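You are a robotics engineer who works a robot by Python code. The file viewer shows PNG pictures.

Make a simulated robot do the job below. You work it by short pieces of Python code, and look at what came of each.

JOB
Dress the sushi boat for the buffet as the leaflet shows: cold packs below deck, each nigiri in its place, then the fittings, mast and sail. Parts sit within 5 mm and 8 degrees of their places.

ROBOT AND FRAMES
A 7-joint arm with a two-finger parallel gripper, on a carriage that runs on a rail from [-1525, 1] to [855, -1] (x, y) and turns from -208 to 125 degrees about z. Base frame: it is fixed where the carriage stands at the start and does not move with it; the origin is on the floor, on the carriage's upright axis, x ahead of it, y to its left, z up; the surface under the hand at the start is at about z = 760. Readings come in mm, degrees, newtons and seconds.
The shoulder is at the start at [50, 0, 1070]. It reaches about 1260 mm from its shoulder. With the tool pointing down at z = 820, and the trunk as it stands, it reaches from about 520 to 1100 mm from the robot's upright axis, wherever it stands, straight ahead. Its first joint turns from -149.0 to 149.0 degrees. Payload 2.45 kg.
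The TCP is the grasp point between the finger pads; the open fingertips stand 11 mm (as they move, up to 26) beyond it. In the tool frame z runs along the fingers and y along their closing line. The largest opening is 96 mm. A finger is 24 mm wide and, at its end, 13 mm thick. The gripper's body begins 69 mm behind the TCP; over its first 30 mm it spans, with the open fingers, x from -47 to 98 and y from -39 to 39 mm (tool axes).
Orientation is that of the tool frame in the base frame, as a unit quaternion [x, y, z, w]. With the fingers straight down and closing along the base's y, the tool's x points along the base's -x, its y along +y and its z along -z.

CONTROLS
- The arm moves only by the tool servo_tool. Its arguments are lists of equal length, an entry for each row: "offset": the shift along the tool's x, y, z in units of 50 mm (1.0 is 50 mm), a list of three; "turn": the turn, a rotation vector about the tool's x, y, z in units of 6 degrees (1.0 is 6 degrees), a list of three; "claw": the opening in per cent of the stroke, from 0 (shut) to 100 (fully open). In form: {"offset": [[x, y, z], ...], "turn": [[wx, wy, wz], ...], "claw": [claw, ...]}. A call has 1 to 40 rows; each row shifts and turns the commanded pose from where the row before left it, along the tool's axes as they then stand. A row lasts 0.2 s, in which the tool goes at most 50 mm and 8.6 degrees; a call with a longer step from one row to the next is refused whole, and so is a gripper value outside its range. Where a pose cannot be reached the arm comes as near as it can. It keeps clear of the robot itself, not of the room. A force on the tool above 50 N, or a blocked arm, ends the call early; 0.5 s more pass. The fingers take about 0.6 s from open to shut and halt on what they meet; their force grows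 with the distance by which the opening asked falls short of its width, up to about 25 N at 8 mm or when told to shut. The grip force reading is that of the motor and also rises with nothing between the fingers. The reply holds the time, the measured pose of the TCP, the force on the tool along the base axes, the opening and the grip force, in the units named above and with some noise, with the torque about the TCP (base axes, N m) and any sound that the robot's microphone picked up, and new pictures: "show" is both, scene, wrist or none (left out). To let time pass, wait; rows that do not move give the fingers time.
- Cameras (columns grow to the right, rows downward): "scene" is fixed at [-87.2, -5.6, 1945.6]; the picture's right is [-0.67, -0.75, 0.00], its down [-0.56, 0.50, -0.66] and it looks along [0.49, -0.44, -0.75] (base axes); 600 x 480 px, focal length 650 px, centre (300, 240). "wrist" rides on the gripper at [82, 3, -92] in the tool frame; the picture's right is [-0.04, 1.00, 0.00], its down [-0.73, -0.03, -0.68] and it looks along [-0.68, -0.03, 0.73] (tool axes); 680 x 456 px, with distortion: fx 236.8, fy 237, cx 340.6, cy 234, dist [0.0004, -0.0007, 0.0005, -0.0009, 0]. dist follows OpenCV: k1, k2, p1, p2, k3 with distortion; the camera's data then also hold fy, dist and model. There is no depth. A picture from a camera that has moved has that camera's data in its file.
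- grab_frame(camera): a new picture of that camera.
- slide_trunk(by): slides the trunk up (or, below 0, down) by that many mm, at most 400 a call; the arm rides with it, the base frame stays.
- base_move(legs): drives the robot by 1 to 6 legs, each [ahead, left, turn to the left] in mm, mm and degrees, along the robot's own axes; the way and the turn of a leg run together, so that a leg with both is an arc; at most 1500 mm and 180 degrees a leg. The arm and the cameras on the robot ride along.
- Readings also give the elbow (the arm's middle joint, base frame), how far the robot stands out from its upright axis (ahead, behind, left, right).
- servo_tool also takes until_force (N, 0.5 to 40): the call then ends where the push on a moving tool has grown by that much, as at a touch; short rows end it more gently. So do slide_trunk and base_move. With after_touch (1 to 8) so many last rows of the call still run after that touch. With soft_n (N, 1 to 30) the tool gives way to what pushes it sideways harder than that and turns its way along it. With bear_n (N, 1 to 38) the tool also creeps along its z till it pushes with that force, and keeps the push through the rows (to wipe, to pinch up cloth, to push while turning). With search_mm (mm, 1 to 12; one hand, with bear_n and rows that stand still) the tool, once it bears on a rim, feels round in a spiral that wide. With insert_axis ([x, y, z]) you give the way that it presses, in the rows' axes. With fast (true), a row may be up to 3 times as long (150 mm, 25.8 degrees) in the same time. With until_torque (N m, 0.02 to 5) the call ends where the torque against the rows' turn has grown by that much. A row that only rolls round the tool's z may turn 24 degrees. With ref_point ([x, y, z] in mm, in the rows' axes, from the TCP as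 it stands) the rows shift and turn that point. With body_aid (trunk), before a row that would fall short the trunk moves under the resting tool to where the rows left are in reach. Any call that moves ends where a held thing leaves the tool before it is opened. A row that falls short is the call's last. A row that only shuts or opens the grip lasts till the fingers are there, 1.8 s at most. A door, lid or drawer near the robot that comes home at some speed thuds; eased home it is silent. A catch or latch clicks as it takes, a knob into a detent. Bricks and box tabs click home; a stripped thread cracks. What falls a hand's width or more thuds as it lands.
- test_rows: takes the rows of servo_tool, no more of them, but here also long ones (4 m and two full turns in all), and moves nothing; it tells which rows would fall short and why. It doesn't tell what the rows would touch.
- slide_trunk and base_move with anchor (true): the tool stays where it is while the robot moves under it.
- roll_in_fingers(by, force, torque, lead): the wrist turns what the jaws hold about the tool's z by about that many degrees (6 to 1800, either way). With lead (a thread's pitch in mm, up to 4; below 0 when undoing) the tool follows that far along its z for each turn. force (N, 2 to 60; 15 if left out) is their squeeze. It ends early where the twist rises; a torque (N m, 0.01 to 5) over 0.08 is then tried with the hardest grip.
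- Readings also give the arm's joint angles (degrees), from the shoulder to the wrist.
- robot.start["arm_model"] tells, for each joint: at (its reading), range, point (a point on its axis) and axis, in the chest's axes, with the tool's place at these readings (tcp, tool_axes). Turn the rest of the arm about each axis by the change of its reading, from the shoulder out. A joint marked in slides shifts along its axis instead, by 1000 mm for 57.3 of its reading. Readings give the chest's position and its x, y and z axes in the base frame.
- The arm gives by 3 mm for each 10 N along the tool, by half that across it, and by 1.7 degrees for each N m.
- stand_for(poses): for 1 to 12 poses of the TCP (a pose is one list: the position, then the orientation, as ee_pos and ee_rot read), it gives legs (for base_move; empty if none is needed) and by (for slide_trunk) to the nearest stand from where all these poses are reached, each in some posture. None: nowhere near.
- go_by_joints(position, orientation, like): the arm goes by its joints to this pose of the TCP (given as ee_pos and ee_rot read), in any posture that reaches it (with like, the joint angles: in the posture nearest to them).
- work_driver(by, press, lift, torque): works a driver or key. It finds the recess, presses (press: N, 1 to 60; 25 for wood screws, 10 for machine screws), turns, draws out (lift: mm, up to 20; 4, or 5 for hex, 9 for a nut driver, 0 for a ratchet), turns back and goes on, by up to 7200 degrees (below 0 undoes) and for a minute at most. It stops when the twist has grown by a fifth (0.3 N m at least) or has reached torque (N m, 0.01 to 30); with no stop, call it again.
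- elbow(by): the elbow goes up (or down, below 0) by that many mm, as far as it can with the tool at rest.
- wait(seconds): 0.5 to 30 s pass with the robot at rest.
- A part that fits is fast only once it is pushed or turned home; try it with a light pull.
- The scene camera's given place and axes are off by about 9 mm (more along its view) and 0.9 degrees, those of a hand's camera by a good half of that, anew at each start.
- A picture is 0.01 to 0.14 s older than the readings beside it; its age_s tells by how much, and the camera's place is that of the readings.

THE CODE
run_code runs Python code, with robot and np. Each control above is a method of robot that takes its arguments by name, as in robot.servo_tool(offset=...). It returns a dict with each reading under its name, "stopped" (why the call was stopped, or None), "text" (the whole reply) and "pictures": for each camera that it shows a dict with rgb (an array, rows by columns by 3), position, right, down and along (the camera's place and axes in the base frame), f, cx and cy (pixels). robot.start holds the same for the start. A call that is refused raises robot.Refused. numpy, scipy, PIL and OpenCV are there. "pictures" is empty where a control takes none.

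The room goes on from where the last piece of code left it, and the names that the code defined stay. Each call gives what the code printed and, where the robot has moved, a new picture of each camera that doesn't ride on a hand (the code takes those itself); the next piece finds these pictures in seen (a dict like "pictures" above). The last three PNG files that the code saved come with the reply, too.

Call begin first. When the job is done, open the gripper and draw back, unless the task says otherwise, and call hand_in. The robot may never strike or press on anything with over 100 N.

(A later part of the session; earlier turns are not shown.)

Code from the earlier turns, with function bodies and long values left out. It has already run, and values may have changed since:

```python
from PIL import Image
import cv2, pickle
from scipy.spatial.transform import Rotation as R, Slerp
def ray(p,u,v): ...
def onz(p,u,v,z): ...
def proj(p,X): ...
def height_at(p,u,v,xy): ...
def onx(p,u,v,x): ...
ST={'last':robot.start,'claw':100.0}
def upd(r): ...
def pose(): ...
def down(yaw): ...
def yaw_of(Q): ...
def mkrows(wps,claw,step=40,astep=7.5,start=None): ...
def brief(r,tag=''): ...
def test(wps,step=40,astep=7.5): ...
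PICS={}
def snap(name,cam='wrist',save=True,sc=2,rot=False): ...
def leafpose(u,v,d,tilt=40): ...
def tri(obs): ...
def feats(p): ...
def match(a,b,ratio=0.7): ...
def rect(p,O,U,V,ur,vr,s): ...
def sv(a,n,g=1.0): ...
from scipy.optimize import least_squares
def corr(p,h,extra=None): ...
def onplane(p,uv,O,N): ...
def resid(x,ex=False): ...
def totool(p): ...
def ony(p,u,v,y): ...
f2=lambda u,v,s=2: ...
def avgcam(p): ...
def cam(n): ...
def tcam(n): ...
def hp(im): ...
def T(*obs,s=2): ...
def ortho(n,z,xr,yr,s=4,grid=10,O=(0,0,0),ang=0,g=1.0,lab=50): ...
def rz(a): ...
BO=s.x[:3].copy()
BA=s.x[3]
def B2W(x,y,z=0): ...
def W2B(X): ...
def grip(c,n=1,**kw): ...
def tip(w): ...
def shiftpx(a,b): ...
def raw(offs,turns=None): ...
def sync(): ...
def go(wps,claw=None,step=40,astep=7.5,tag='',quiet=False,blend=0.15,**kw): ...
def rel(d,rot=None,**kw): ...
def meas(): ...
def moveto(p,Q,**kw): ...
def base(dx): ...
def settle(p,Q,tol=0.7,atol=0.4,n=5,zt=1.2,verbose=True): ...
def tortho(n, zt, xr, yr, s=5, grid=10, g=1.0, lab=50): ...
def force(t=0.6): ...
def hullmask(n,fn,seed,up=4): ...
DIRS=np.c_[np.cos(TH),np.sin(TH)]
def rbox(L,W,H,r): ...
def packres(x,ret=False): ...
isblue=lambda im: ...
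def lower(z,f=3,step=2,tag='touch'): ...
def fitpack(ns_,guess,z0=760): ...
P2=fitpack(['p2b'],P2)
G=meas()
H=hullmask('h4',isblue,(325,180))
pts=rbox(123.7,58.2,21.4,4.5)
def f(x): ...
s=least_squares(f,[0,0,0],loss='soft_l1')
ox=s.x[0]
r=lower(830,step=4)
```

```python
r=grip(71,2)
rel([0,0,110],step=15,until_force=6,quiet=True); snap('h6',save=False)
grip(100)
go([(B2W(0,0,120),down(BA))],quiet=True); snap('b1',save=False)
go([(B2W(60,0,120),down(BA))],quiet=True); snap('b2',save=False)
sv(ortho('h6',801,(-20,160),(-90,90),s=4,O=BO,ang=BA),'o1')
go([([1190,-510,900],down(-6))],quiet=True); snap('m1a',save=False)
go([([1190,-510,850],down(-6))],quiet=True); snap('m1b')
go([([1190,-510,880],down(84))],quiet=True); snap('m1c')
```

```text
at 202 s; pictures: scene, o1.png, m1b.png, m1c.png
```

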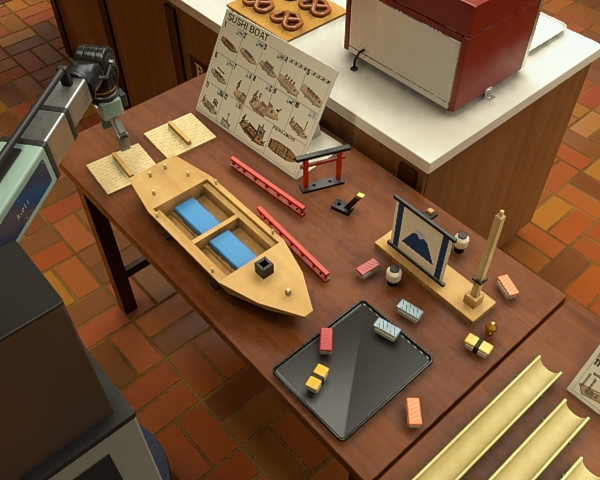

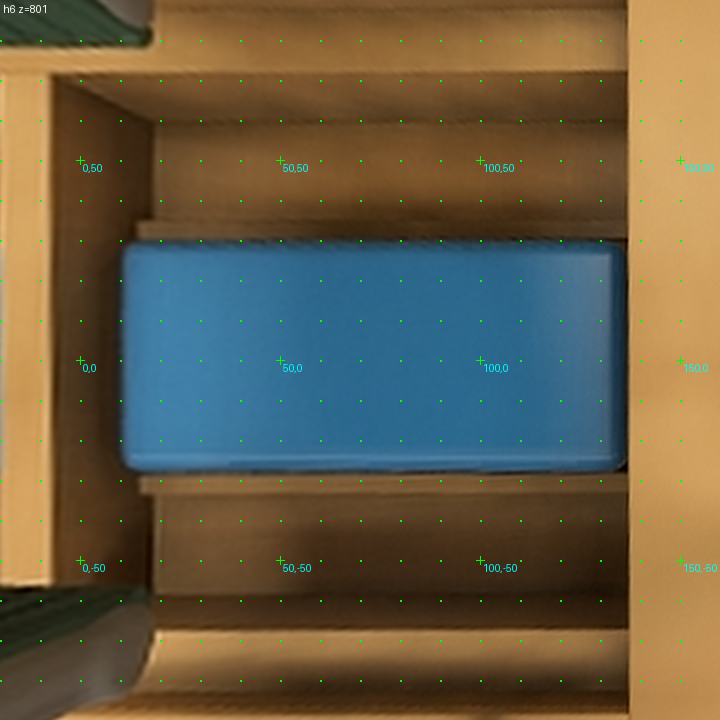

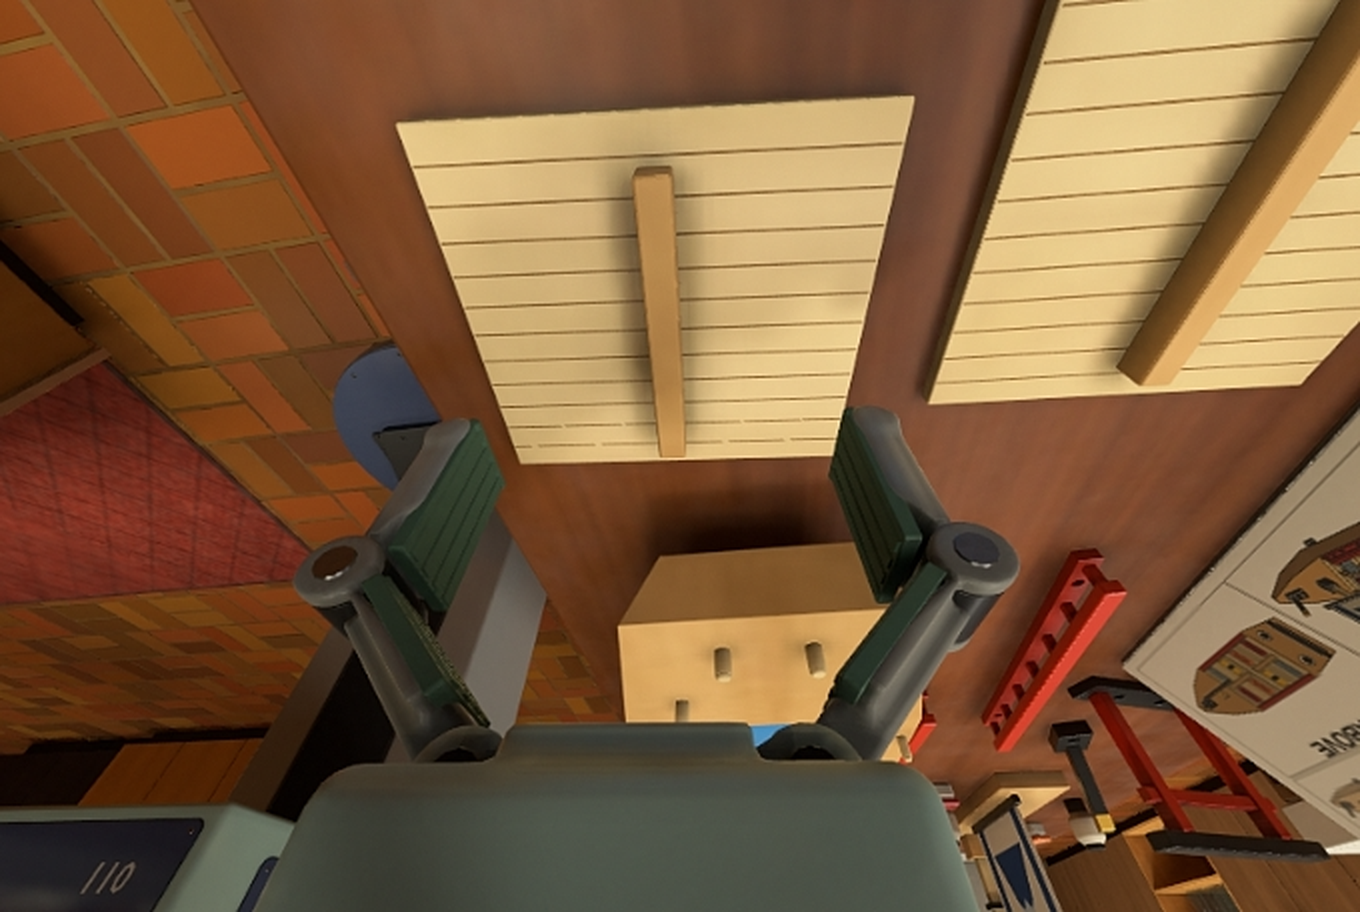

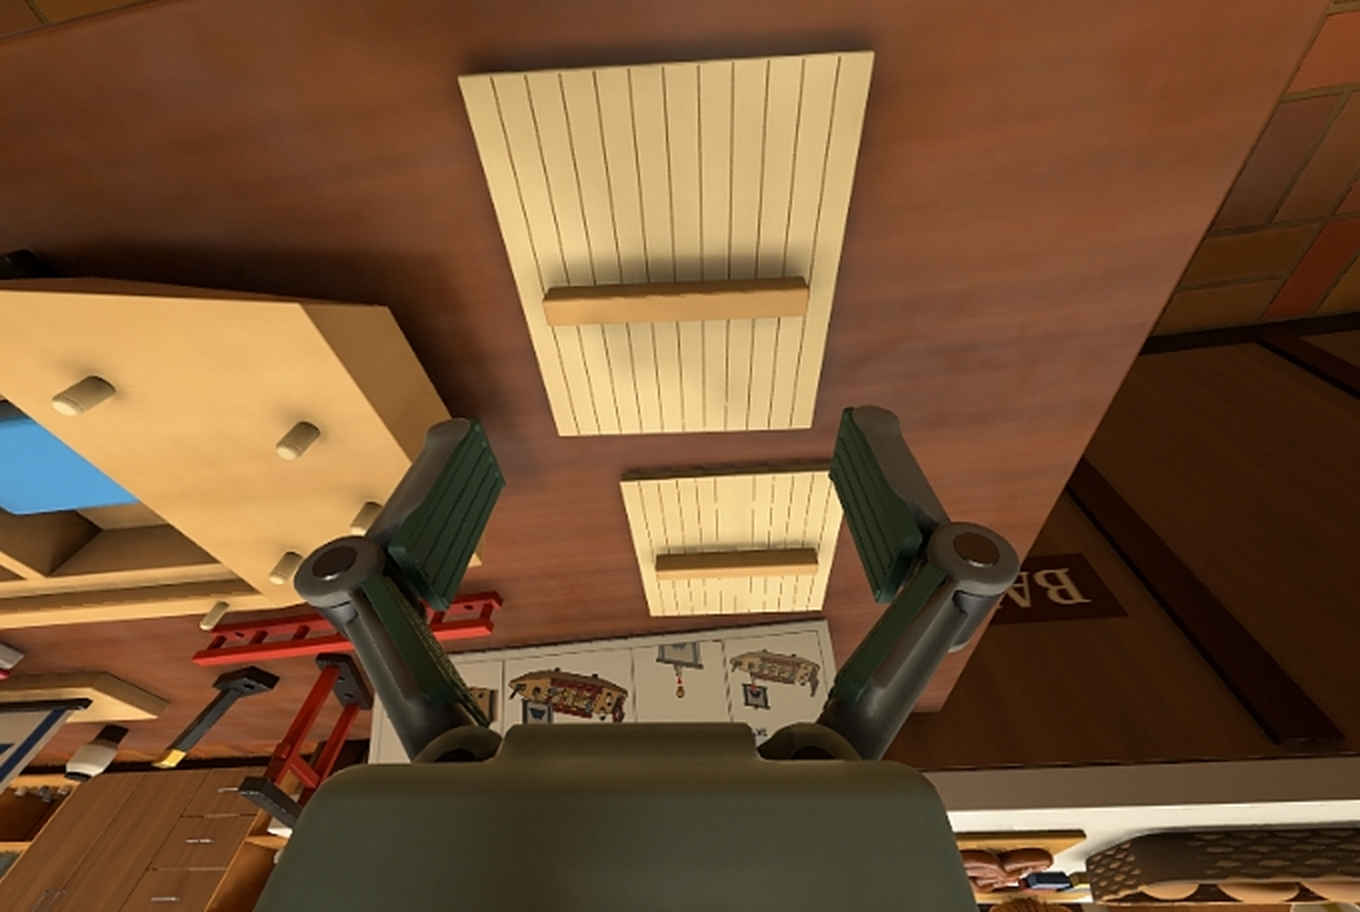

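```python
from scipy.ndimage import map_coordinates, gaussian_filter1d
def samples(segs,n=14,m=0.08):
    t=np.linspace(m,1-m,n)[None,:,None]; segs=np.asarray(segs,float)
    P=(segs[:,:1]*(1-t)+segs[:,1:]*t).reshape(-1,3); D=np.repeat(segs[:,1]-segs[:,0],n,0); return P,D/np.linalg.norm(D,axis=1)[:,None]
def fingermask(w):
    m=np.zeros((456,680),np.uint8); t=tcam('d8'); tp=tip(w)
    for s_ in(-1,1):
        for (x0,x1,y0,y1,z0,z1) in [(-13,15,w/2,w/2+17,tp-48,tp+1),(-14,17,w/2,w/2+27,tp-58,tp-30),(-14,17,min(w/2,20),w/2+27,-75,tp-45)]:
            q=proj(t,[[x,s_*y,z] for x in(x0,x1) for y in(y0,y1) for z in(z0,z1)])
            cv2.fillConvexPoly(m,cv2.convexHull(q.astype(np.int32)),255)
    m[358:,120:500]=255
    return cv2.dilate(m,np.ones((3,3)))
def edgefit(model,cams,x0,search=(5,3,2,1.5),n=14,minc=6,prior=None,verbose=True):
    x=np.array(x0,float); x00=x.copy()
    for S in search:
        obs=[]
        for ci,c in enumerate(cams):
            P,D=samples(model(x,c),n); q=proj(c,P); tq=proj(c,P+0.5*D)-q; tq/=np.linalg.norm(tq,axis=1)[:,None]; nq=np.c_[-tq[:,1],tq[:,0]]
            h,w_=c['rgb'].shape[:2]; ok=(q[:,0]>4)&(q[:,0]<w_-5)&(q[:,1]>3)&(q[:,1]<h-5)&((P-c['position'])@c['along']>20)
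            if w_==680:
                fm=fingermask(c.get('w',96)); qi=np.clip(q.astype(int),0,[679,455]); ok&=fm[qi[:,1],qi[:,0]]==0
            ts=np.arange(-S-1.5,S+1.51,0.25); prof=0
            im=c['rgb'].astype(np.float32)
            for k in(-1.5,-0.75,0,0.75,1.5):
                xy=(q[:,None]+ts[None,:,None]*nq[:,None]+k*tq[:,None]).astype(np.float32)
                prof=prof+cv2.remap(im,xy[...,0],xy[...,1],cv2.INTER_CUBIC)/5
            g=np.linalg.norm(gaussian_filter1d(prof,2,axis=1,order=1),axis=2)*4
            for i in np.where(ok)[0]:
                gi=g[i]; pk=np.where((gi[1:-1]>gi[:-2])&(gi[1:-1]>=gi[2:])&(abs(ts[1:-1])<=S))[0]+1
                if not len(pk): continue
                j=pk[np.argmax(gi[pk]*np.exp(-0.5*(ts[pk]/S)**2))]
                if gi[j]<minc: continue
                dt=0.25*0.5*(gi[j-1]-gi[j+1])/(gi[j-1]-2*gi[j]+gi[j+1])
                obs.append((ci,i,*(q[i]+nq[i]*(ts[j]+dt)),*nq[i]))
        obs=np.array(obs)
        def f(x):
            out=[]
            for ci,c in enumerate(cams):
                o=obs[obs[:,0]==ci]; P,_=samples(model(x,c),n); out.append(((proj(c,P[o[:,1].astype(int)])-o[:,2:4])*o[:,4:6]).sum(1))
            if prior is not None: out.append((x-x00)/np.array(prior,float))
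            return np.concatenate(out)
        s=least_squares(f,x,loss='soft_l1',f_scale=0.4); x=s.x
    if verbose: print('fit',np.round(x,2).tolist(),'n',len(obs),'med',round(float(np.median(abs(s.fun))),2))
    return x
def overlay(c,segs,sc=4,pad=25,g=1.0,pts=None):
    segs=np.asarray(segs,float); q=proj(c,segs); h,w_=c['rgb'].shape[:2]
    lo=np.clip(q.reshape(-1,2).min(0)-pad,0,[w_-20,h-20]).astype(int); hi=np.clip(q.reshape(-1,2).max(0)+pad,20,[w_,h]).astype(int)
    im=cv2.resize(c['rgb'][lo[1]:hi[1],lo[0]:hi[0]],None,fx=sc,fy=sc,interpolation=cv2.INTER_LANCZOS4); im=np.clip(im*float(g),0,255).astype(np.uint8)
    for a,b in ((q-lo+0.5)*sc-0.5): cv2.line(im,tuple((a*16).astype(int).tolist()),tuple((b*16).astype(int).tolist()),(0,255,0),1,cv2.LINE_AA,4)
    return im
def tile(ims,W=1800):
    rows=[];cur=[]
    for im in ims:
        if cur and sum(i.shape[1] for i in cur)+im.shape[1]>W: rows.append(cur);cur=[]
        cur.append(im)
    rows.append(cur); out=[]
    Wm=max(sum(i.shape[1] for i in r) for r in rows)
    for r in rows:
        H=max(i.shape[0] for i in r); a=np.hstack([np.pad(i,((0,H-i.shape[0]),(0,0),(0,0))) for i in r]); out.append(np.pad(a,((0,0),(0,Wm-a.shape[1]),(0,0))))
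    return np.vstack(out)
def rectsegs(x0,x1,y0,y1,z): 
    c=[[x0,y0,z],[x1,y0,z],[x1,y1,z],[x0,y1,z]]; return [[c[i],c[(i+1)%4]] for i in range(4)]
def place(segs,x,y,z,a): 
    s=np.asarray(segs,float); return (rz(a).apply(s.reshape(-1,3))+[x,y,z]).reshape(s.shape)
def snap(name,camn='wrist',save=True,sc=2,rot=False):
    r=robot.grab_frame(camera=camn); p=dict(r['pictures'][camn]); p['ee']=pose(); p['w']=ST['last']['grip_width']; PICS[name]=p
    if save:
        im=Image.fromarray(p['rgb']); im=im.resize((int(im.width*sc),int(im.height*sc)),Image.LANCZOS)
        if rot: im=im.rotate(180)
        im.save(name+'.png')
    return p
matm=lambda x,c:place(rectsegs(-x[3],x[3],-x[4],x[4],0),x[0],x[1],x[5],x[2])
cs=[cam(n) for n in ['m1a','m1b','m1c','a2','d5']]
M1=edgefit(matm,cs,[1191,-508,-6,69,77,767])
hm=lambda x,c:place(rectsegs(-x[0],x[0],-x[1],x[1],0),M1[0],M1[1],x[2],M1[2])
HM=edgefit(hm,cs,[55,6,783],search=(3,2,1.5,1))
holdm=lambda x,c:place(rectsegs(-x[3],x[3],-x[4],x[4],0)+[[[-139,s*x[6],0],[139,s*x[6],0]] for s in(-1,1)],x[0],x[1],x[5],x[2])
hs=['d8','d9','d11','d12','d13','b1','b2','d10']
HB=edgefit(holdm,[cam(n) for n in hs],[809,-534.5,-0.65,139.5,78.4,830.5,91.5],search=(2,1.5,1),n=24,minc=4)
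for n in hs: edgefit(lambda x,c:holdm(np.r_[x,HB[3:]],c),[cam(n)],HB[:3],search=(2,1.5,1),n=24,minc=4)
sv(tile([overlay(c,np.r_[matm(M1,c),hm(HM,c)],3) for c in cs[:3]]),'o1')
sv(tile([overlay(cam(n),holdm(HB,0),3) for n in ['b1','b2']]),'o2')
```

```text
fit [1191.32, -508.23, -5.67, 68.87, 76.95, 767.53] n 262 med 0.21
fit [55.09, 5.48, 781.8] n 273 med 0.24
fit [809.46, -534.52, -0.63, 139.88, 78.04, 830.74, 91.56] n 725 med 0.28
fit [807.65, -535.6, -0.43] n 71 med 0.17
fit [809.47, -534.68, -0.62] n 113 med 0.23
fit [809.74, -534.99, -0.52] n 64 med 0.19
fit [809.33, -534.5, -0.46] n 100 med 0.11
fit [807.99, -534.01, -0.55] n 86 med 0.23
fit [809.15, -534.24, -0.51] n 103 med 0.36
fit [809.5, -534.7, -0.56] n 129 med 0.3
fit [809.37, -534.28, -0.61] n 73 med 0.27
at 202 s; pictures: o1.png, o2.png
```

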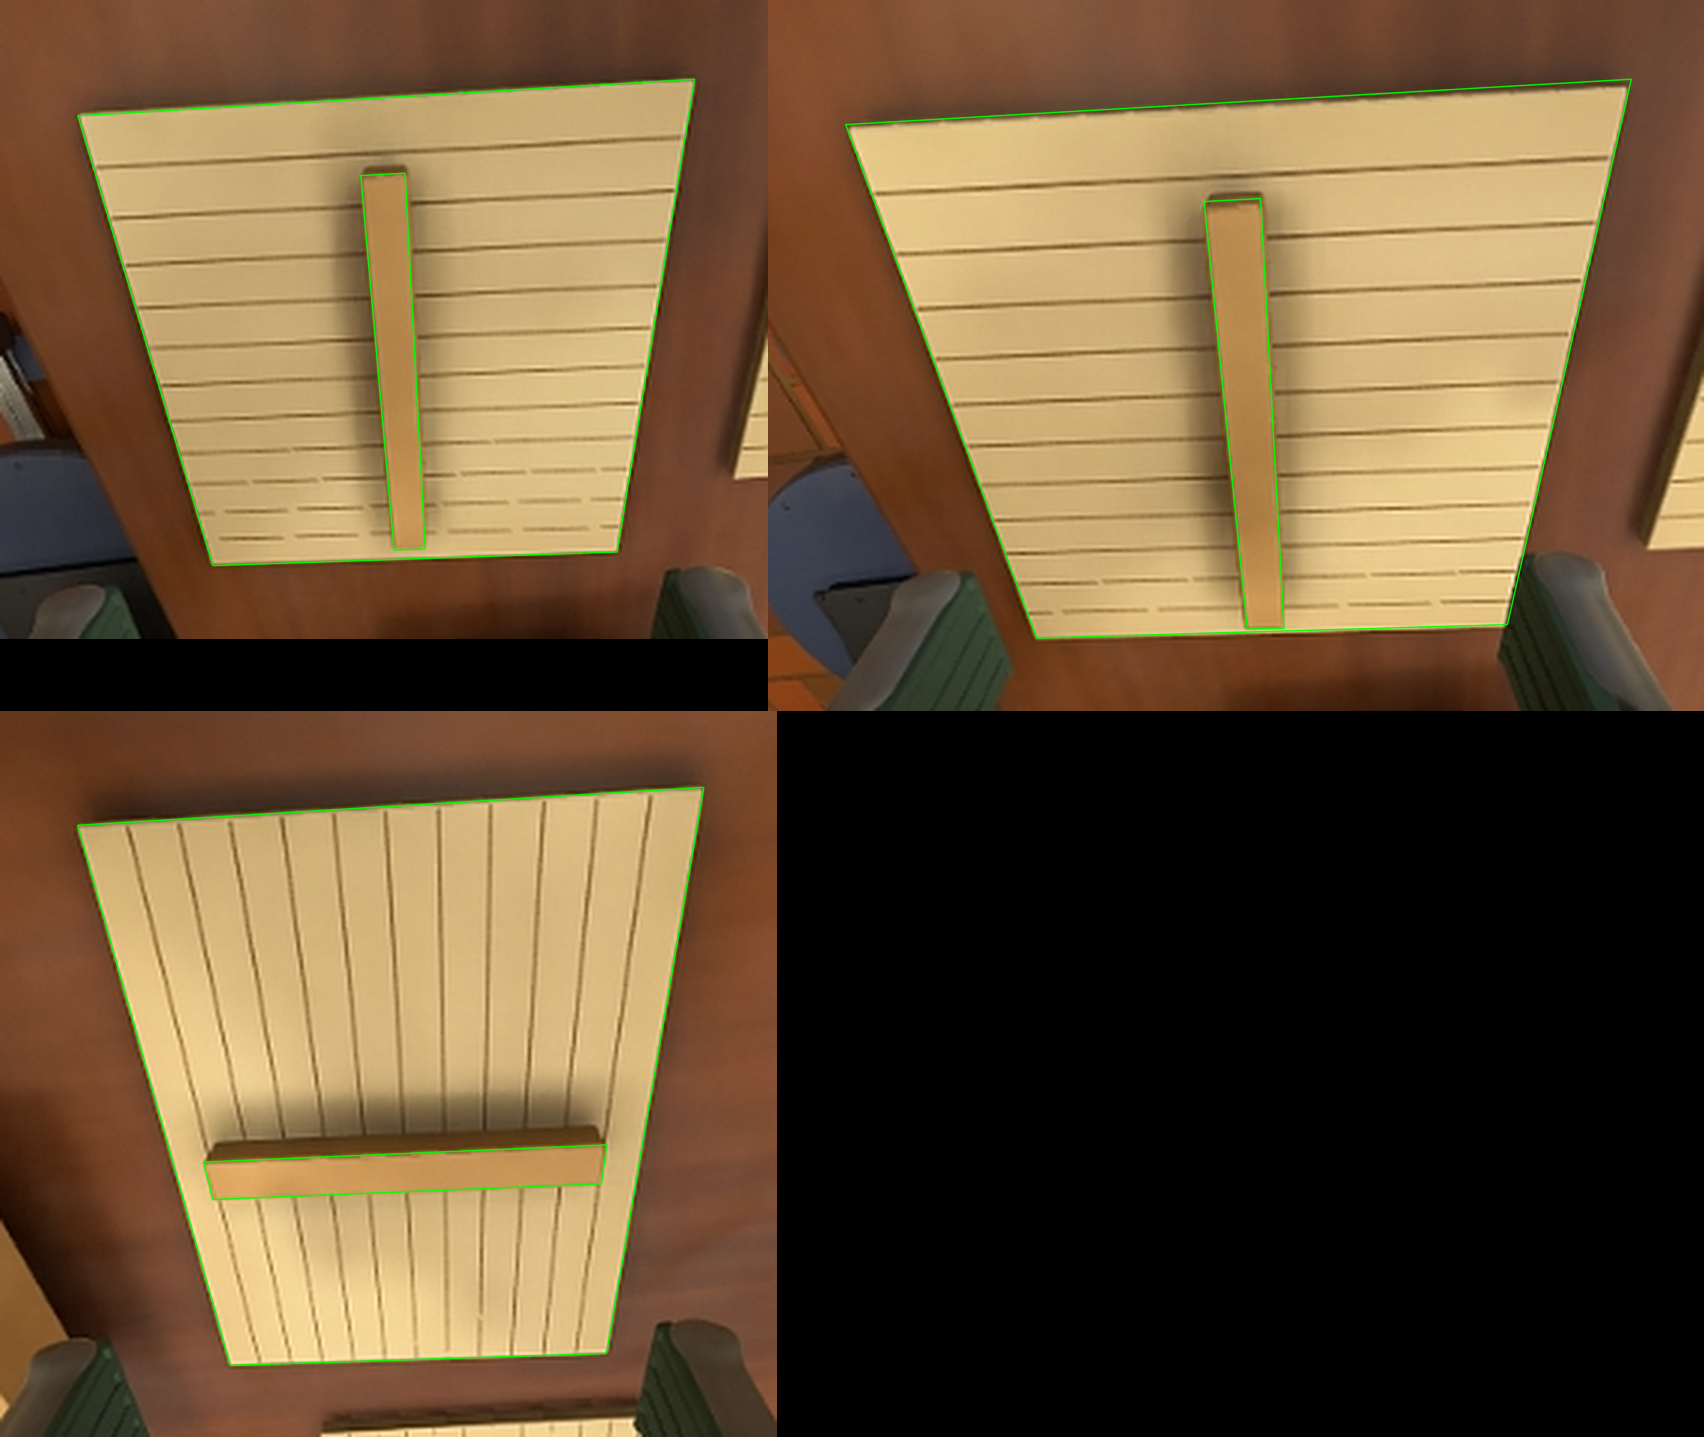

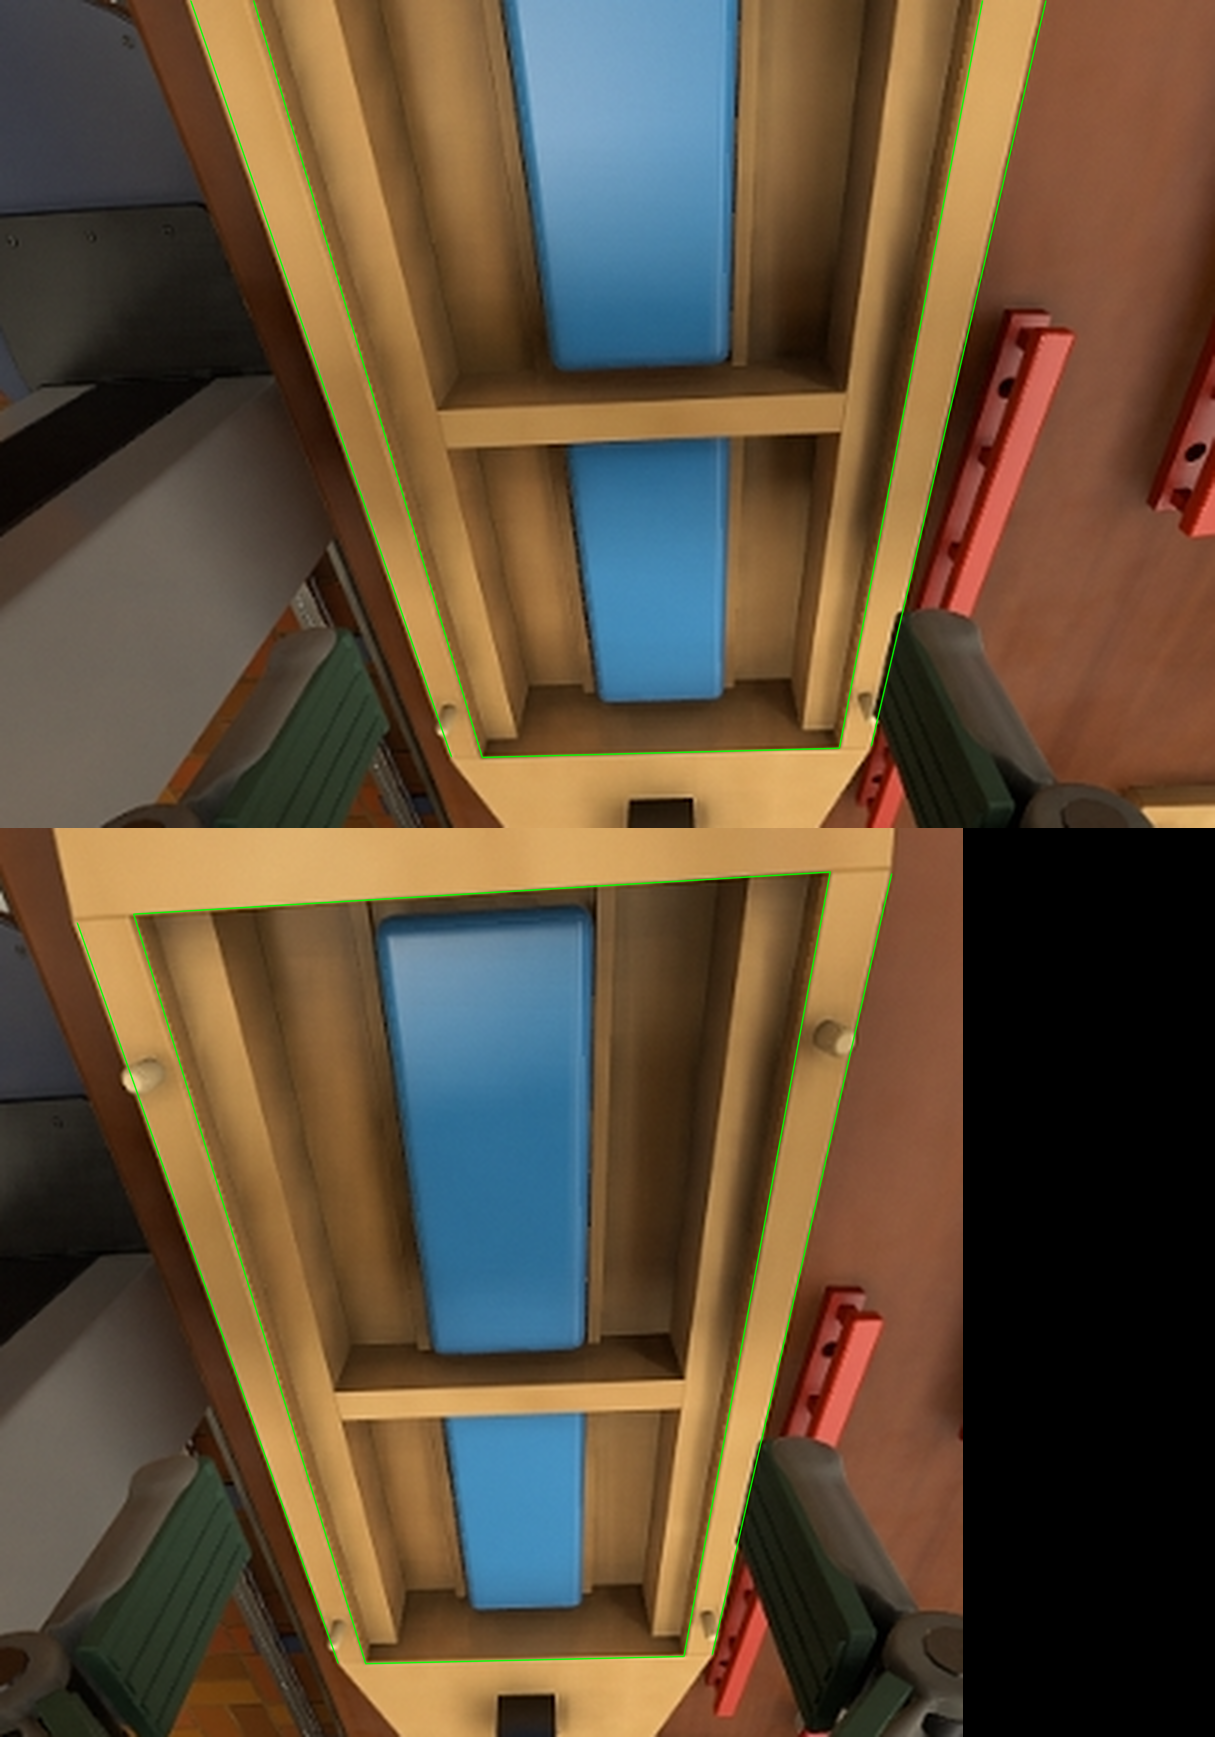

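```python
BO=np.array([809.4,-534.5,830.6]); BA=-0.56
go([([*M1[:2],860],down(M1[2]))],claw=35,quiet=True)
go([([*M1[:2],812],down(M1[2]))],step=15,quiet=True); settle([*M1[:2],812],down(M1[2]),n=3)
go([([*M1[:2],796.5],down(M1[2]))],step=5,until_force=4,quiet=True); settle([*M1[:2],796.5],down(M1[2]),n=3,zt=1)
r=grip(8); r=grip(0); brief(r,'grip'); G=meas(); print(G[0])
rel([0,0,20],step=8,quiet=True); print(force())
go([([*M1[:2],920],None)],step=20,quiet=True)
go([(B2W(-70,0,75),down(BA))],step=25,quiet=True); snap('k1')
def tsegs(segs,x):
    # segs in part frame (z up), x=[dx,dy,yaw,dz,rx,ry] in a z-up hand frame -> tool frame
    s=np.asarray(segs,float); Rm=R.from_euler('xyz',[x[4],x[5],x[2]],degrees=True) if len(x)>4 else rz(x[2])
    w=Rm.apply(s.reshape(-1,3))+[x[0],x[1],x[3] if len(x)>3 else 0]; return (w*[1,-1,-1]).reshape(s.shape)
MAT=lambda dz:np.array(rectsegs(-68.8,68.8,-77,77,dz)+rectsegs(-55,55,-5.5,5.5,dz+14.3))
mh=lambda x,c:tsegs(MAT(767.5-G[0][2]),x)
X=edgefit(mh,[tcam('k1')],[0,0,0,0,0,0],n=24,search=(4,2,1.5))
sv(overlay(tcam('k1'),mh(X,0),3),'o1')
```

```text
settled 3 [1192.1 -508.2  812.5] err [-0.8 -0.  -0.5] [0.12, -0.24, -0.08]
settled 3 [1192.7 -509.   797.9] err [-1.4  0.8 -1.4] [-0.1, 0.2, -0.1]
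grip t 212.1 pos [1193.1 -508.6  798. ] yaw -6.2 z [  -0.4   -0.4 -100. ] F [-0.7, -0.1, -0.6] w 11.9 gf 24.9 J [52.1, 85.0, 5.2, 5.2, -0.3, -85.0, 133.7] stop None []
[1192.9 -508.4  797.6]
[-0.1 -0.4 -0.8]
fit [0.92, 0.58, -0.49, 0.85, 0.01, 1.71] n 124 med 0.46
at 220 s; pictures: scene, k1.png, o1.png
```

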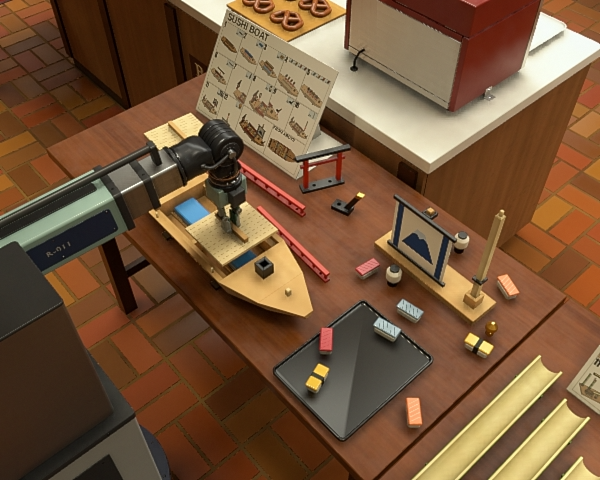

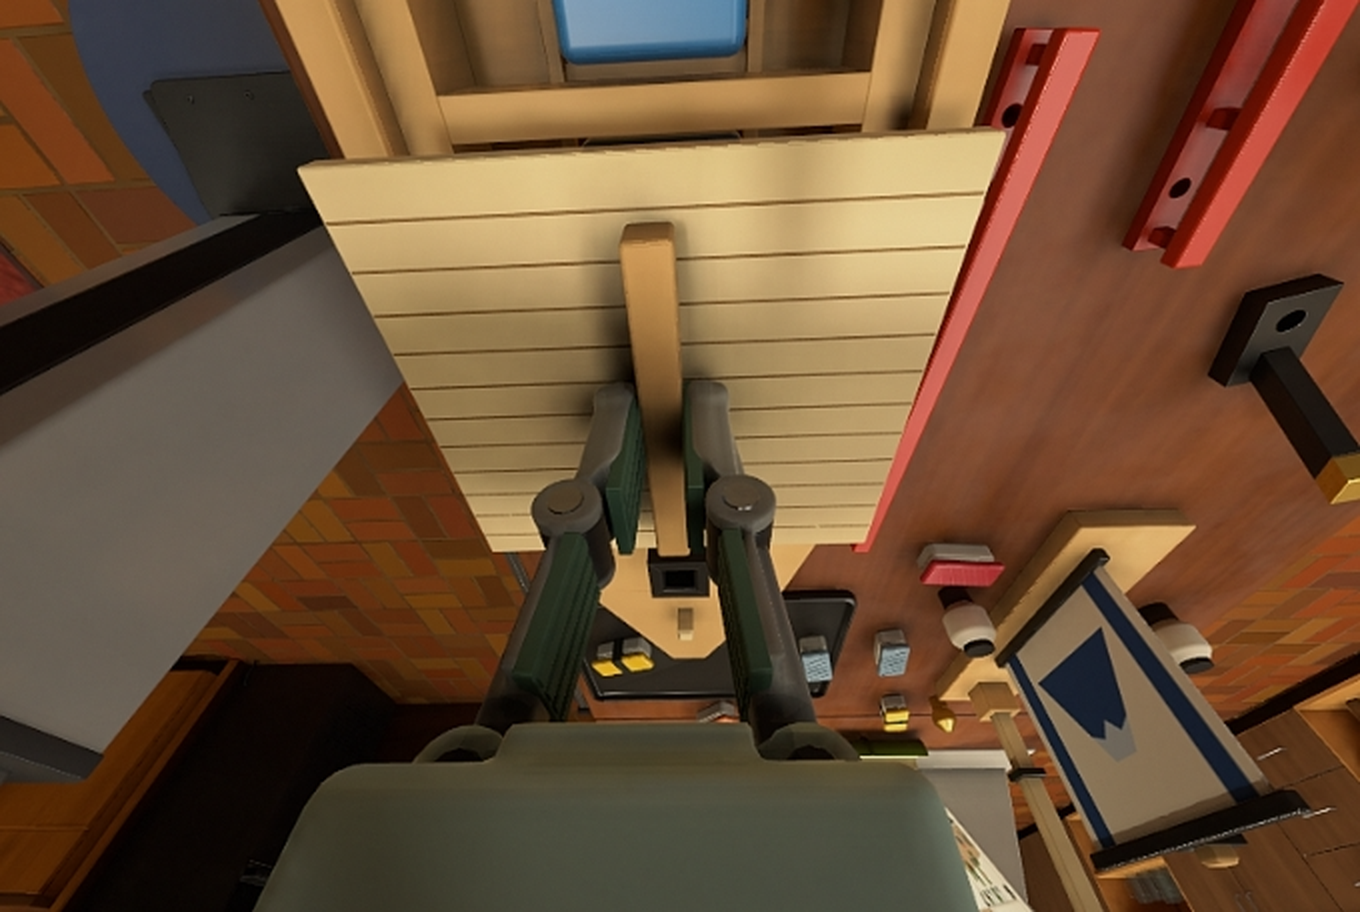

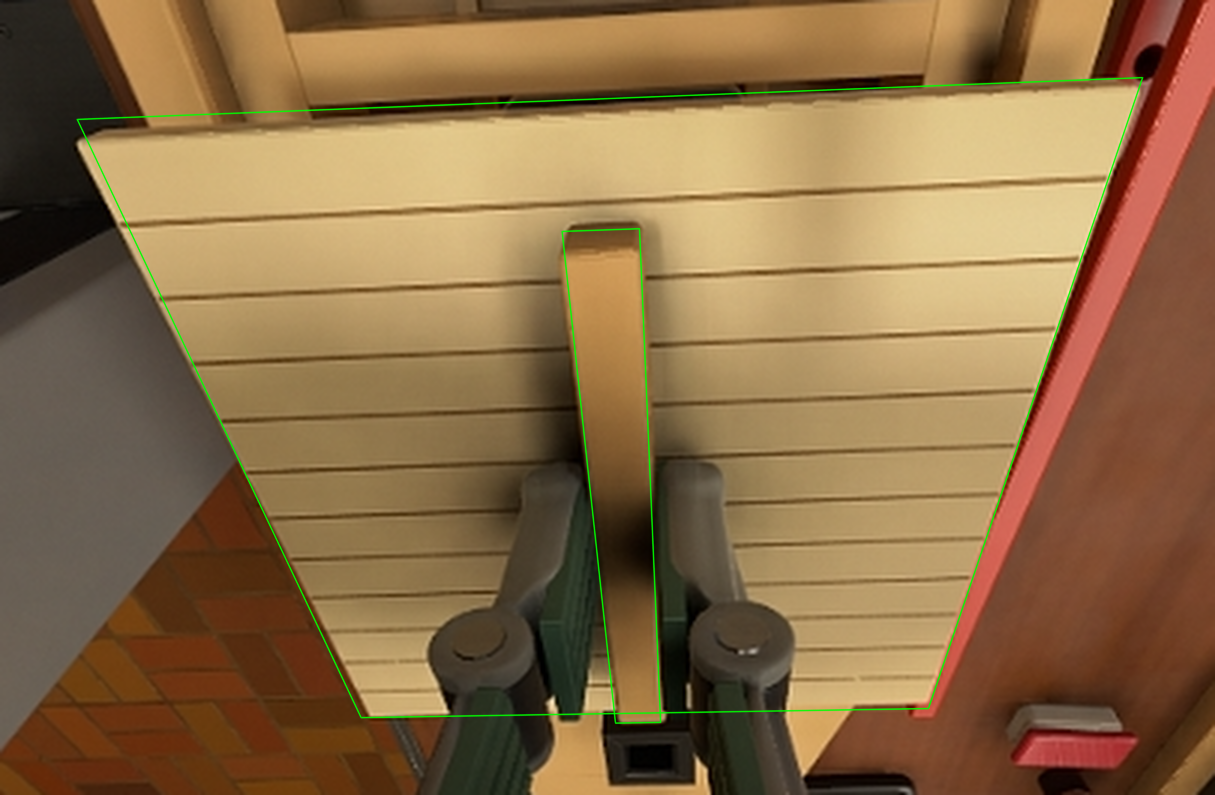

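```python
MAT=lambda dz:np.array(rectsegs(-68.8,68.8,-77,77,dz))
X=edgefit(mh,[tcam('k1')],[-2,0,0,0,0,0],n=24,search=(5,2,1.5))
sv(overlay(tcam('k1'),mh(X,0),3),'o1')
DIV=np.array([[[s*6,-60,-12.3],[s*6,60,-12.3]] for s in(-1,1)])
dv=lambda x,c:place(np.array([[[s*x[0],-60,x[1]],[s*x[0],60,x[1]]] for s in(-1,1)]+[[[a,s*x[2],x[1]],[b,s*x[2],x[1]]] for s in(-1,1) for a,b in((10,135),(-135,-10))]),*BO,BA)
DV=edgefit(dv,[cam(n) for n in hs+['h2','h3','h6','h1']],[6,-12.5,63],search=(2,1.5,1),minc=3)
```

```text
fit [-1.57, -0.11, 0.1, 0.51, 0.43, -0.13] n 71 med 0.08
fit [6.01, -12.25, 63.89] n 680 med 0.39
at 220 s; pictures: o1.png
```

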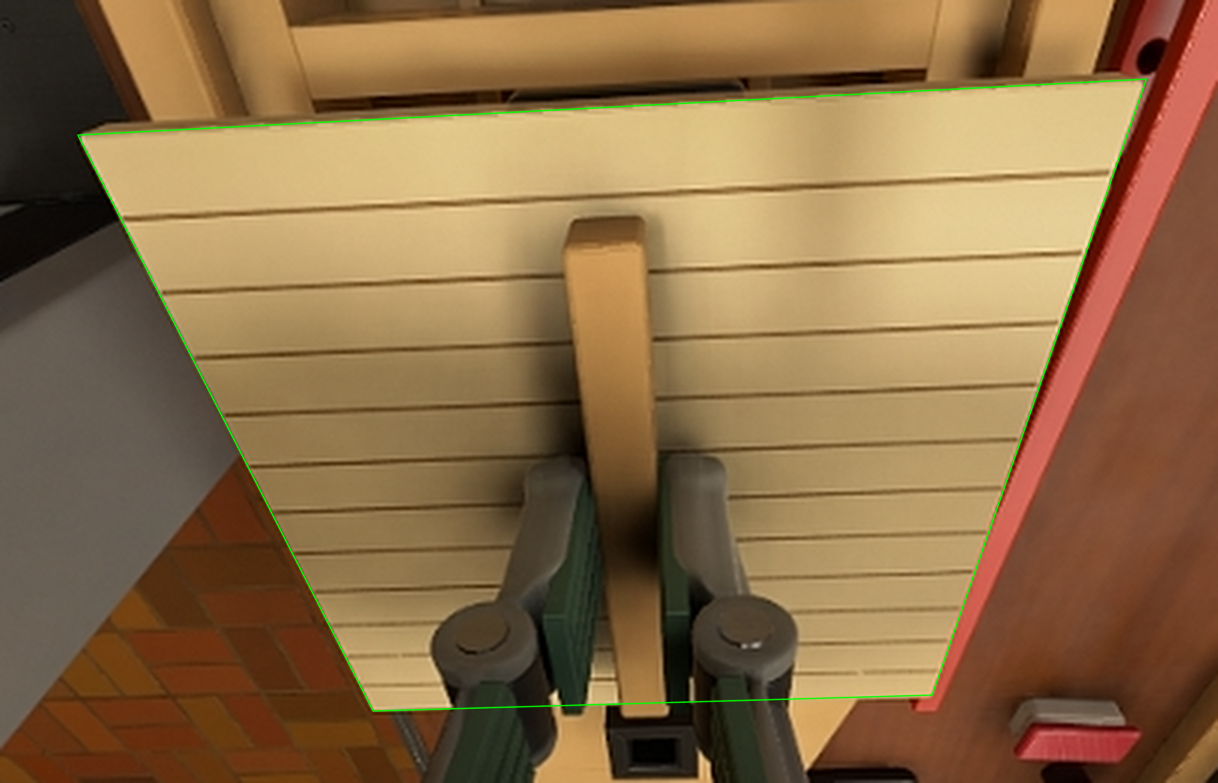

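```python
def boatfit(n,segs,prior=(1,1,0.3),search=(2.5,1.5,1)):
    c=cam(n); x=edgefit(lambda x,c:place(segs,BO[0]+x[0],BO[1]+x[1],BO[2],BA+x[2]),[c],[0,0,0],search=search,n=16,minc=4,prior=prior,verbose=False); 
    t=rz(-BA-x[2]).apply(c['tcp']-BO-[x[0],x[1],0]); return t,(yaw_of(c['Q'])-BA-x[2]+180)%360-180,x
def sides(x0,x1): return [[[x0,s*y,z],[x1,s*y,z]] for s in(-1,1) for y,z in((91.56,0),(78.04,0))]
def vsettle(tb,yawb,segs,tol=0.45,atol=0.25,n=8):
    for i in range(n+1):
        snap('_v',save=False); t,a,x=boatfit('_v',segs); e=np.array(tb)-t; ea=(yawb-a+180)%360-180
        if (abs(e[1])<tol and abs(e[0])<max(tol,0.8) and abs(e[2])<1.5 and abs(ea)<atol) or i==n: break
        rel(rz(BA).apply(e)*0.8,rz(ea*0.8),quiet=True,step=5)
    print('vsettle',i,'err',np.round(e,2).tolist(),round(ea,2),'boat shift',np.round(x,2).tolist())
go([(B2W(-65,0.1,55),down(BA-0.1))],step=10,quiet=True)
go([(B2W(-65,0.1,41),down(BA-0.1))],step=4,until_force=3,quiet=True)
SG=sides(-90,25)+[[[6,-55,-12.25],[6,55,-12.25]]]
vsettle([-65,0.1,40],-0.1,SG)
r=lower(850,step=1.5); snap('k2')
```

```text
vsettle 1 err [0.04, 0.06, 0.73] 0.11 boat shift [-0.52, 1.27, 0.06]
touch t 226.0 pos [ 744.6 -532.6  855.3] yaw -0.7 z [  -0.4    0.2 -100. ] F [0.6, -0.7, 0.8] w 11.9 gf 24.7 J [96.0, 90.2, 2.1, 2.1, -0.2, -90.2, 84.4] stop stopped in row 14: the force on the tool changed by as much as was asked; the commanded pose now lies on the row's line, as far along as the tool got []
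  lower -> [ 744.2 -532.5  855.5] F [-0.1  0.3 -0.4] stopped
at 227 s; pictures: scene, k2.png
```

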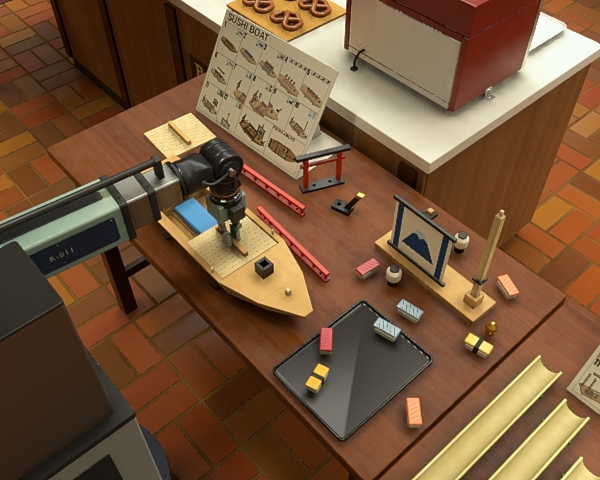

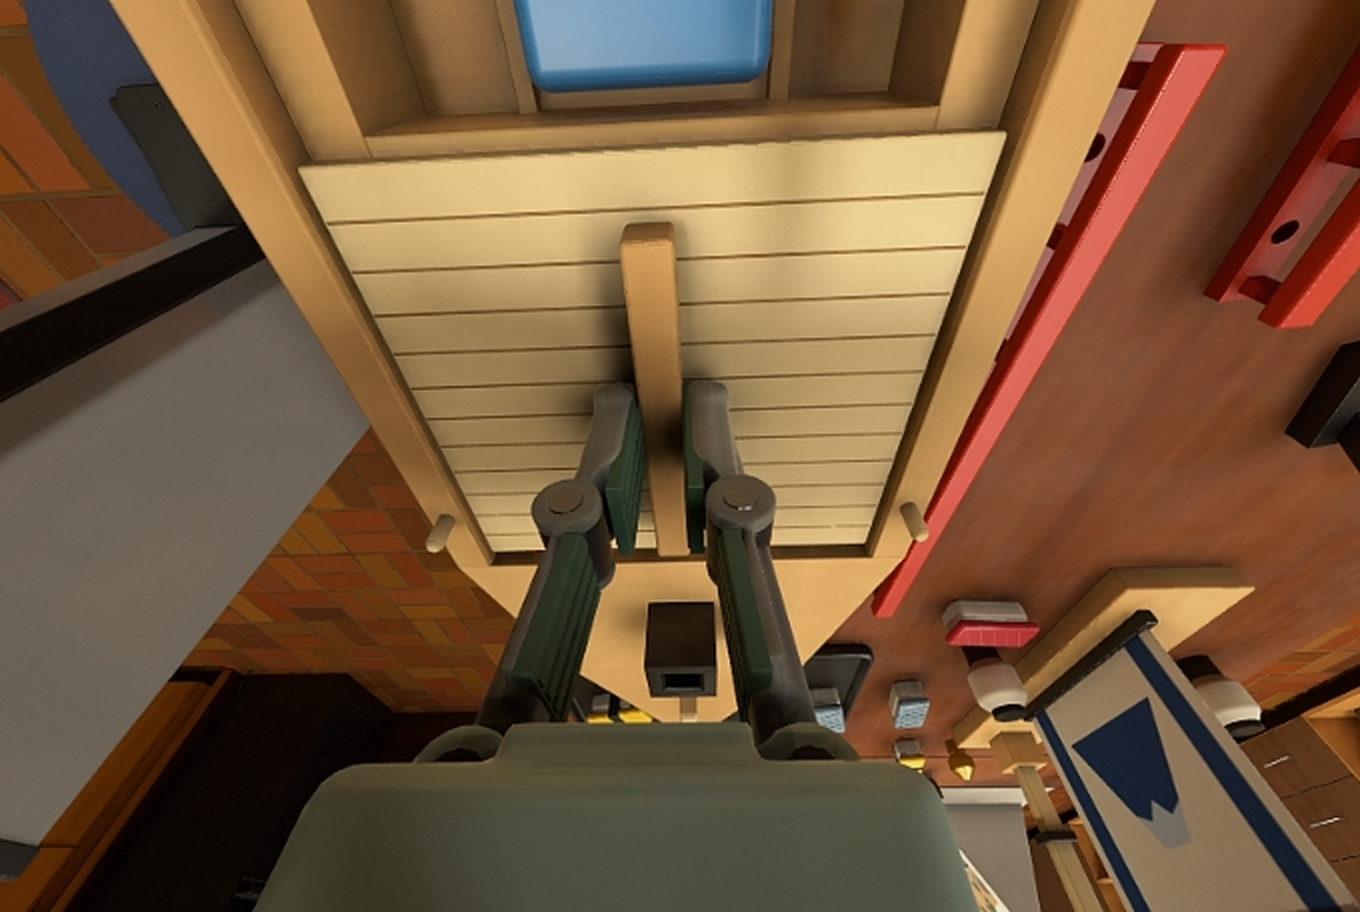

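```python
rel([0,0,0.7],quiet=True)
r=rel(rz(BA).apply([-3.8,0,0]),step=1,until_force=2.5); snap('_v',save=False); print(boatfit('_v',SG),force())
lower(850,step=1)
grip(30,2); rel([0,0,70],step=12,until_force=5,quiet=True); grip(70); snap('k3',save=False)
mb=lambda x,c:place(rectsegs(-68.8,68.8,-77,77,0),*B2W(x[0],x[1],x[3]),BA+x[2])
X=edgefit(mb,[cam('k3')],[-70,0,0,-4.7],search=(3,2,1)); print(boatfit('k3',sides(-130,25)+[[[6,-55,-12.25],[6,55,-12.25]]]))
sv(ortho('k3',826,(-160,20),(-100,100),s=4,O=BO,ang=BA),'o1')
go([([1000,-580,930],down(-3)),([1203,-698,900],down(-3.5))],quiet=True); snap('m2a',save=False)
go([([1203,-698,850],down(-3.5))],quiet=True,step=20); snap('m2b',save=False)
m2=lambda x,c:place(rectsegs(-68.8,68.8,-77,77,0),x[0],x[1],767.5,x[2])
M2=edgefit(m2,[cam('m2a'),cam('m2b')],[1203,-697.5,-3.8])
sv(overlay(cam('m2b'),m2(M2,0),3),'o2')
```

```text
t 228.1 pos [ 740.9 -532.7  855.3] yaw -0.7 z [  -0.2    0.2 -100. ] F [0.0, 0.5, -1.1] w 11.9 gf 24.8 J [96.4, 90.2, 2.2, 2.1, -0.1, -90.3, 84.0] stop None []
(array([-68.5,   0.5,  24.8]), np.float64(-0.24536272841567097), array([-0.2,  0.7,  0.1])) [ 0.2  0.2 -0.6]
touch t 229.9 pos [ 740.6 -533.1  855. ] yaw -0.7 z [  -0.4    0.2 -100. ] F [0.8, -0.6, -0.7] w 11.9 gf 25.0 J [96.4, 90.2, 2.2, 2.2, -0.2, -90.2, 84.0] stop stopped in row 4: the force on the tool changed by as much as was asked; the commanded pose now lies on the row's line, as far along as the tool got []
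  lower -> [ 740.4 -533.2  855.1] F [0.2 0.1 0.3] stopped
fit [-72.11, 0.97, -0.02, -5.02] n 47 med 0.09
(array([-71.3,   0.6,  95.2]), np.float64(-0.06561273693131398), array([-0.2,  0.1, -0.1]))
fit [1203.46, -697.15, -3.95] n 96 med 0.25
at 240 s; pictures: scene, o1.png, o2.png
```

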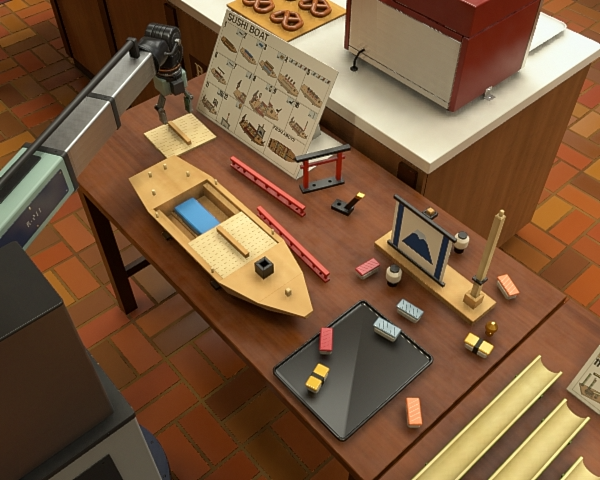

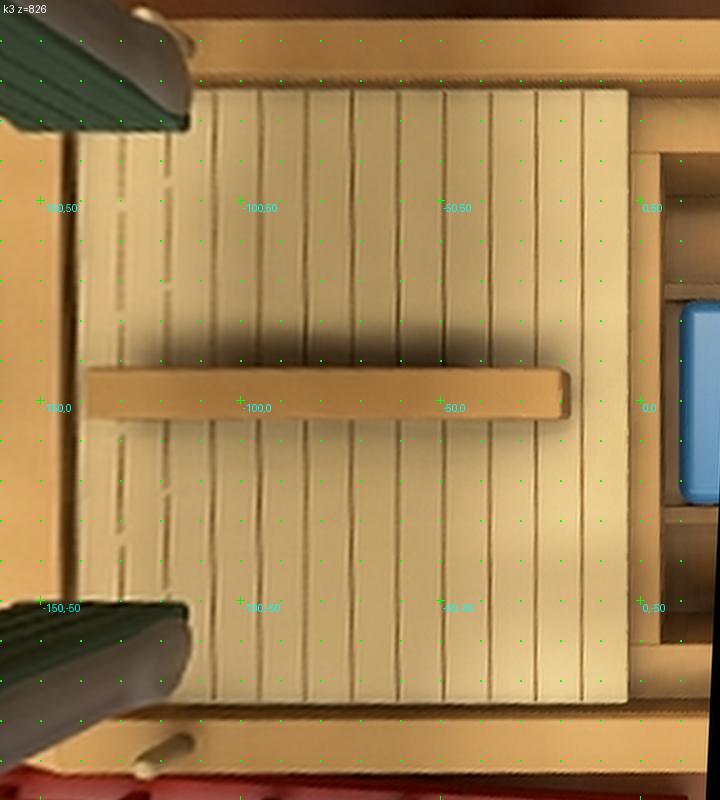

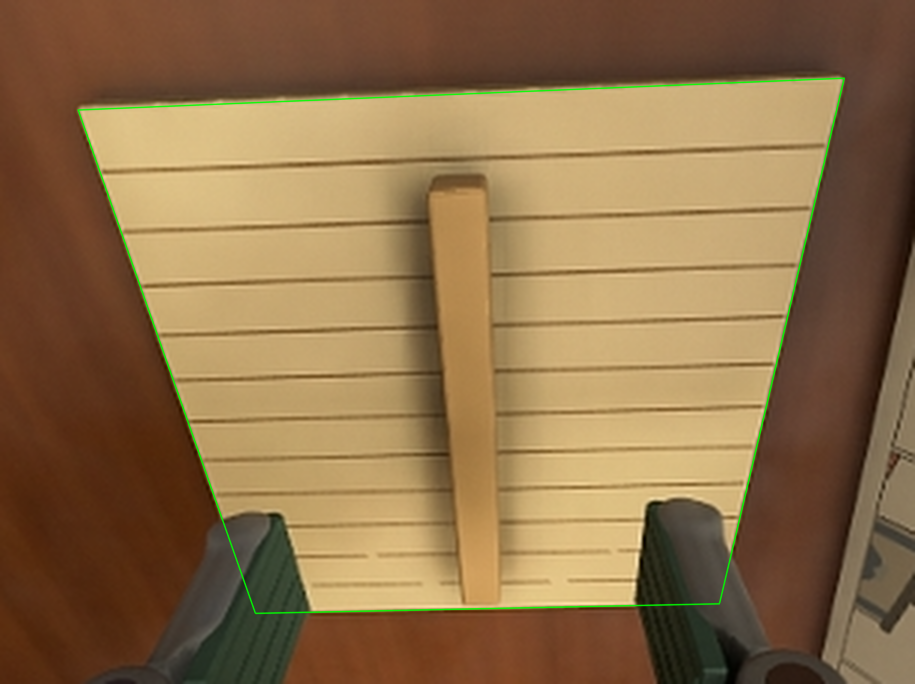

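```python
go([([*M2[:2],812],down(M2[2]))],claw=35,step=15,quiet=True); settle([*M2[:2],812],down(M2[2]),n=3)
go([([*M2[:2],796.5],down(M2[2]))],step=5,until_force=4,quiet=True); settle([*M2[:2],796.5],down(M2[2]),n=2,tol=1.2)
r=grip(8); r=grip(0); brief(r,'grip'); G=meas(); print(G[0])
rel([0,0,20],step=8,quiet=True); print(force())
go([([M2[0],M2[1]+10,920],None)],step=20,quiet=True)
go([(B2W(70,0,75),down(BA))],step=25,quiet=True); snap('k4',save=False)
d0=rz(-M2[2]).apply(np.r_[M2[:2],0]-G[0])
X=edgefit(mh,[tcam('k4')],[d0[0],0,0,0,0,0],n=24,search=(5,2,1.5))
sv(overlay(tcam('k4'),mh(X,0),3),'o1')
zb=G[0][2]-760-X[3]
go([(B2W(69-X[0],-X[1],zb+16),down(BA-X[2]))],step=10,quiet=True)
go([(B2W(69-X[0],-X[1],zb+4),down(BA-X[2]))],step=4,until_force=3,quiet=True)
SG=[[[50,s*91.56,0],[135,s*91.56,0]] for s in(-1,1)]+[[[139.88,-70,0],[139.88,70,0]]]*2
vsettle([69-X[0],-X[1],zb+3],-X[2],SG); snap('k5')
```

```text
settled 3 [1204.2 -697.7  811.9] err [-0.8  0.5  0.1] [0.27, -0.25, 0.05]
settled 0 [1203.8 -696.9  797.5] err [-0.3 -0.3 -1. ] [0.29, -0.24, 0.08]
grip t 244.4 pos [1204.2 -697.4  797.5] yaw -4.0 z [   0.   -0. -100.] F [0.0, -0.5, -0.4] w 12.2 gf 25.1 J [59.8, 86.0, 9.9, 9.8, 0.0, -85.9, 123.9] stop None []
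[1203.5 -697.3  796.9]
[-0.1 -0.1 -1.2]
fit [0.08, 0.71, 0.1, 0.4, -0.3, 0.14] n 72 med 0.09
vsettle 8 err [0.07, -0.19, 0.79] -0.27 boat shift [-0.08, 0.39, -0.24]
at 258 s; pictures: scene, o1.png, k5.png
```

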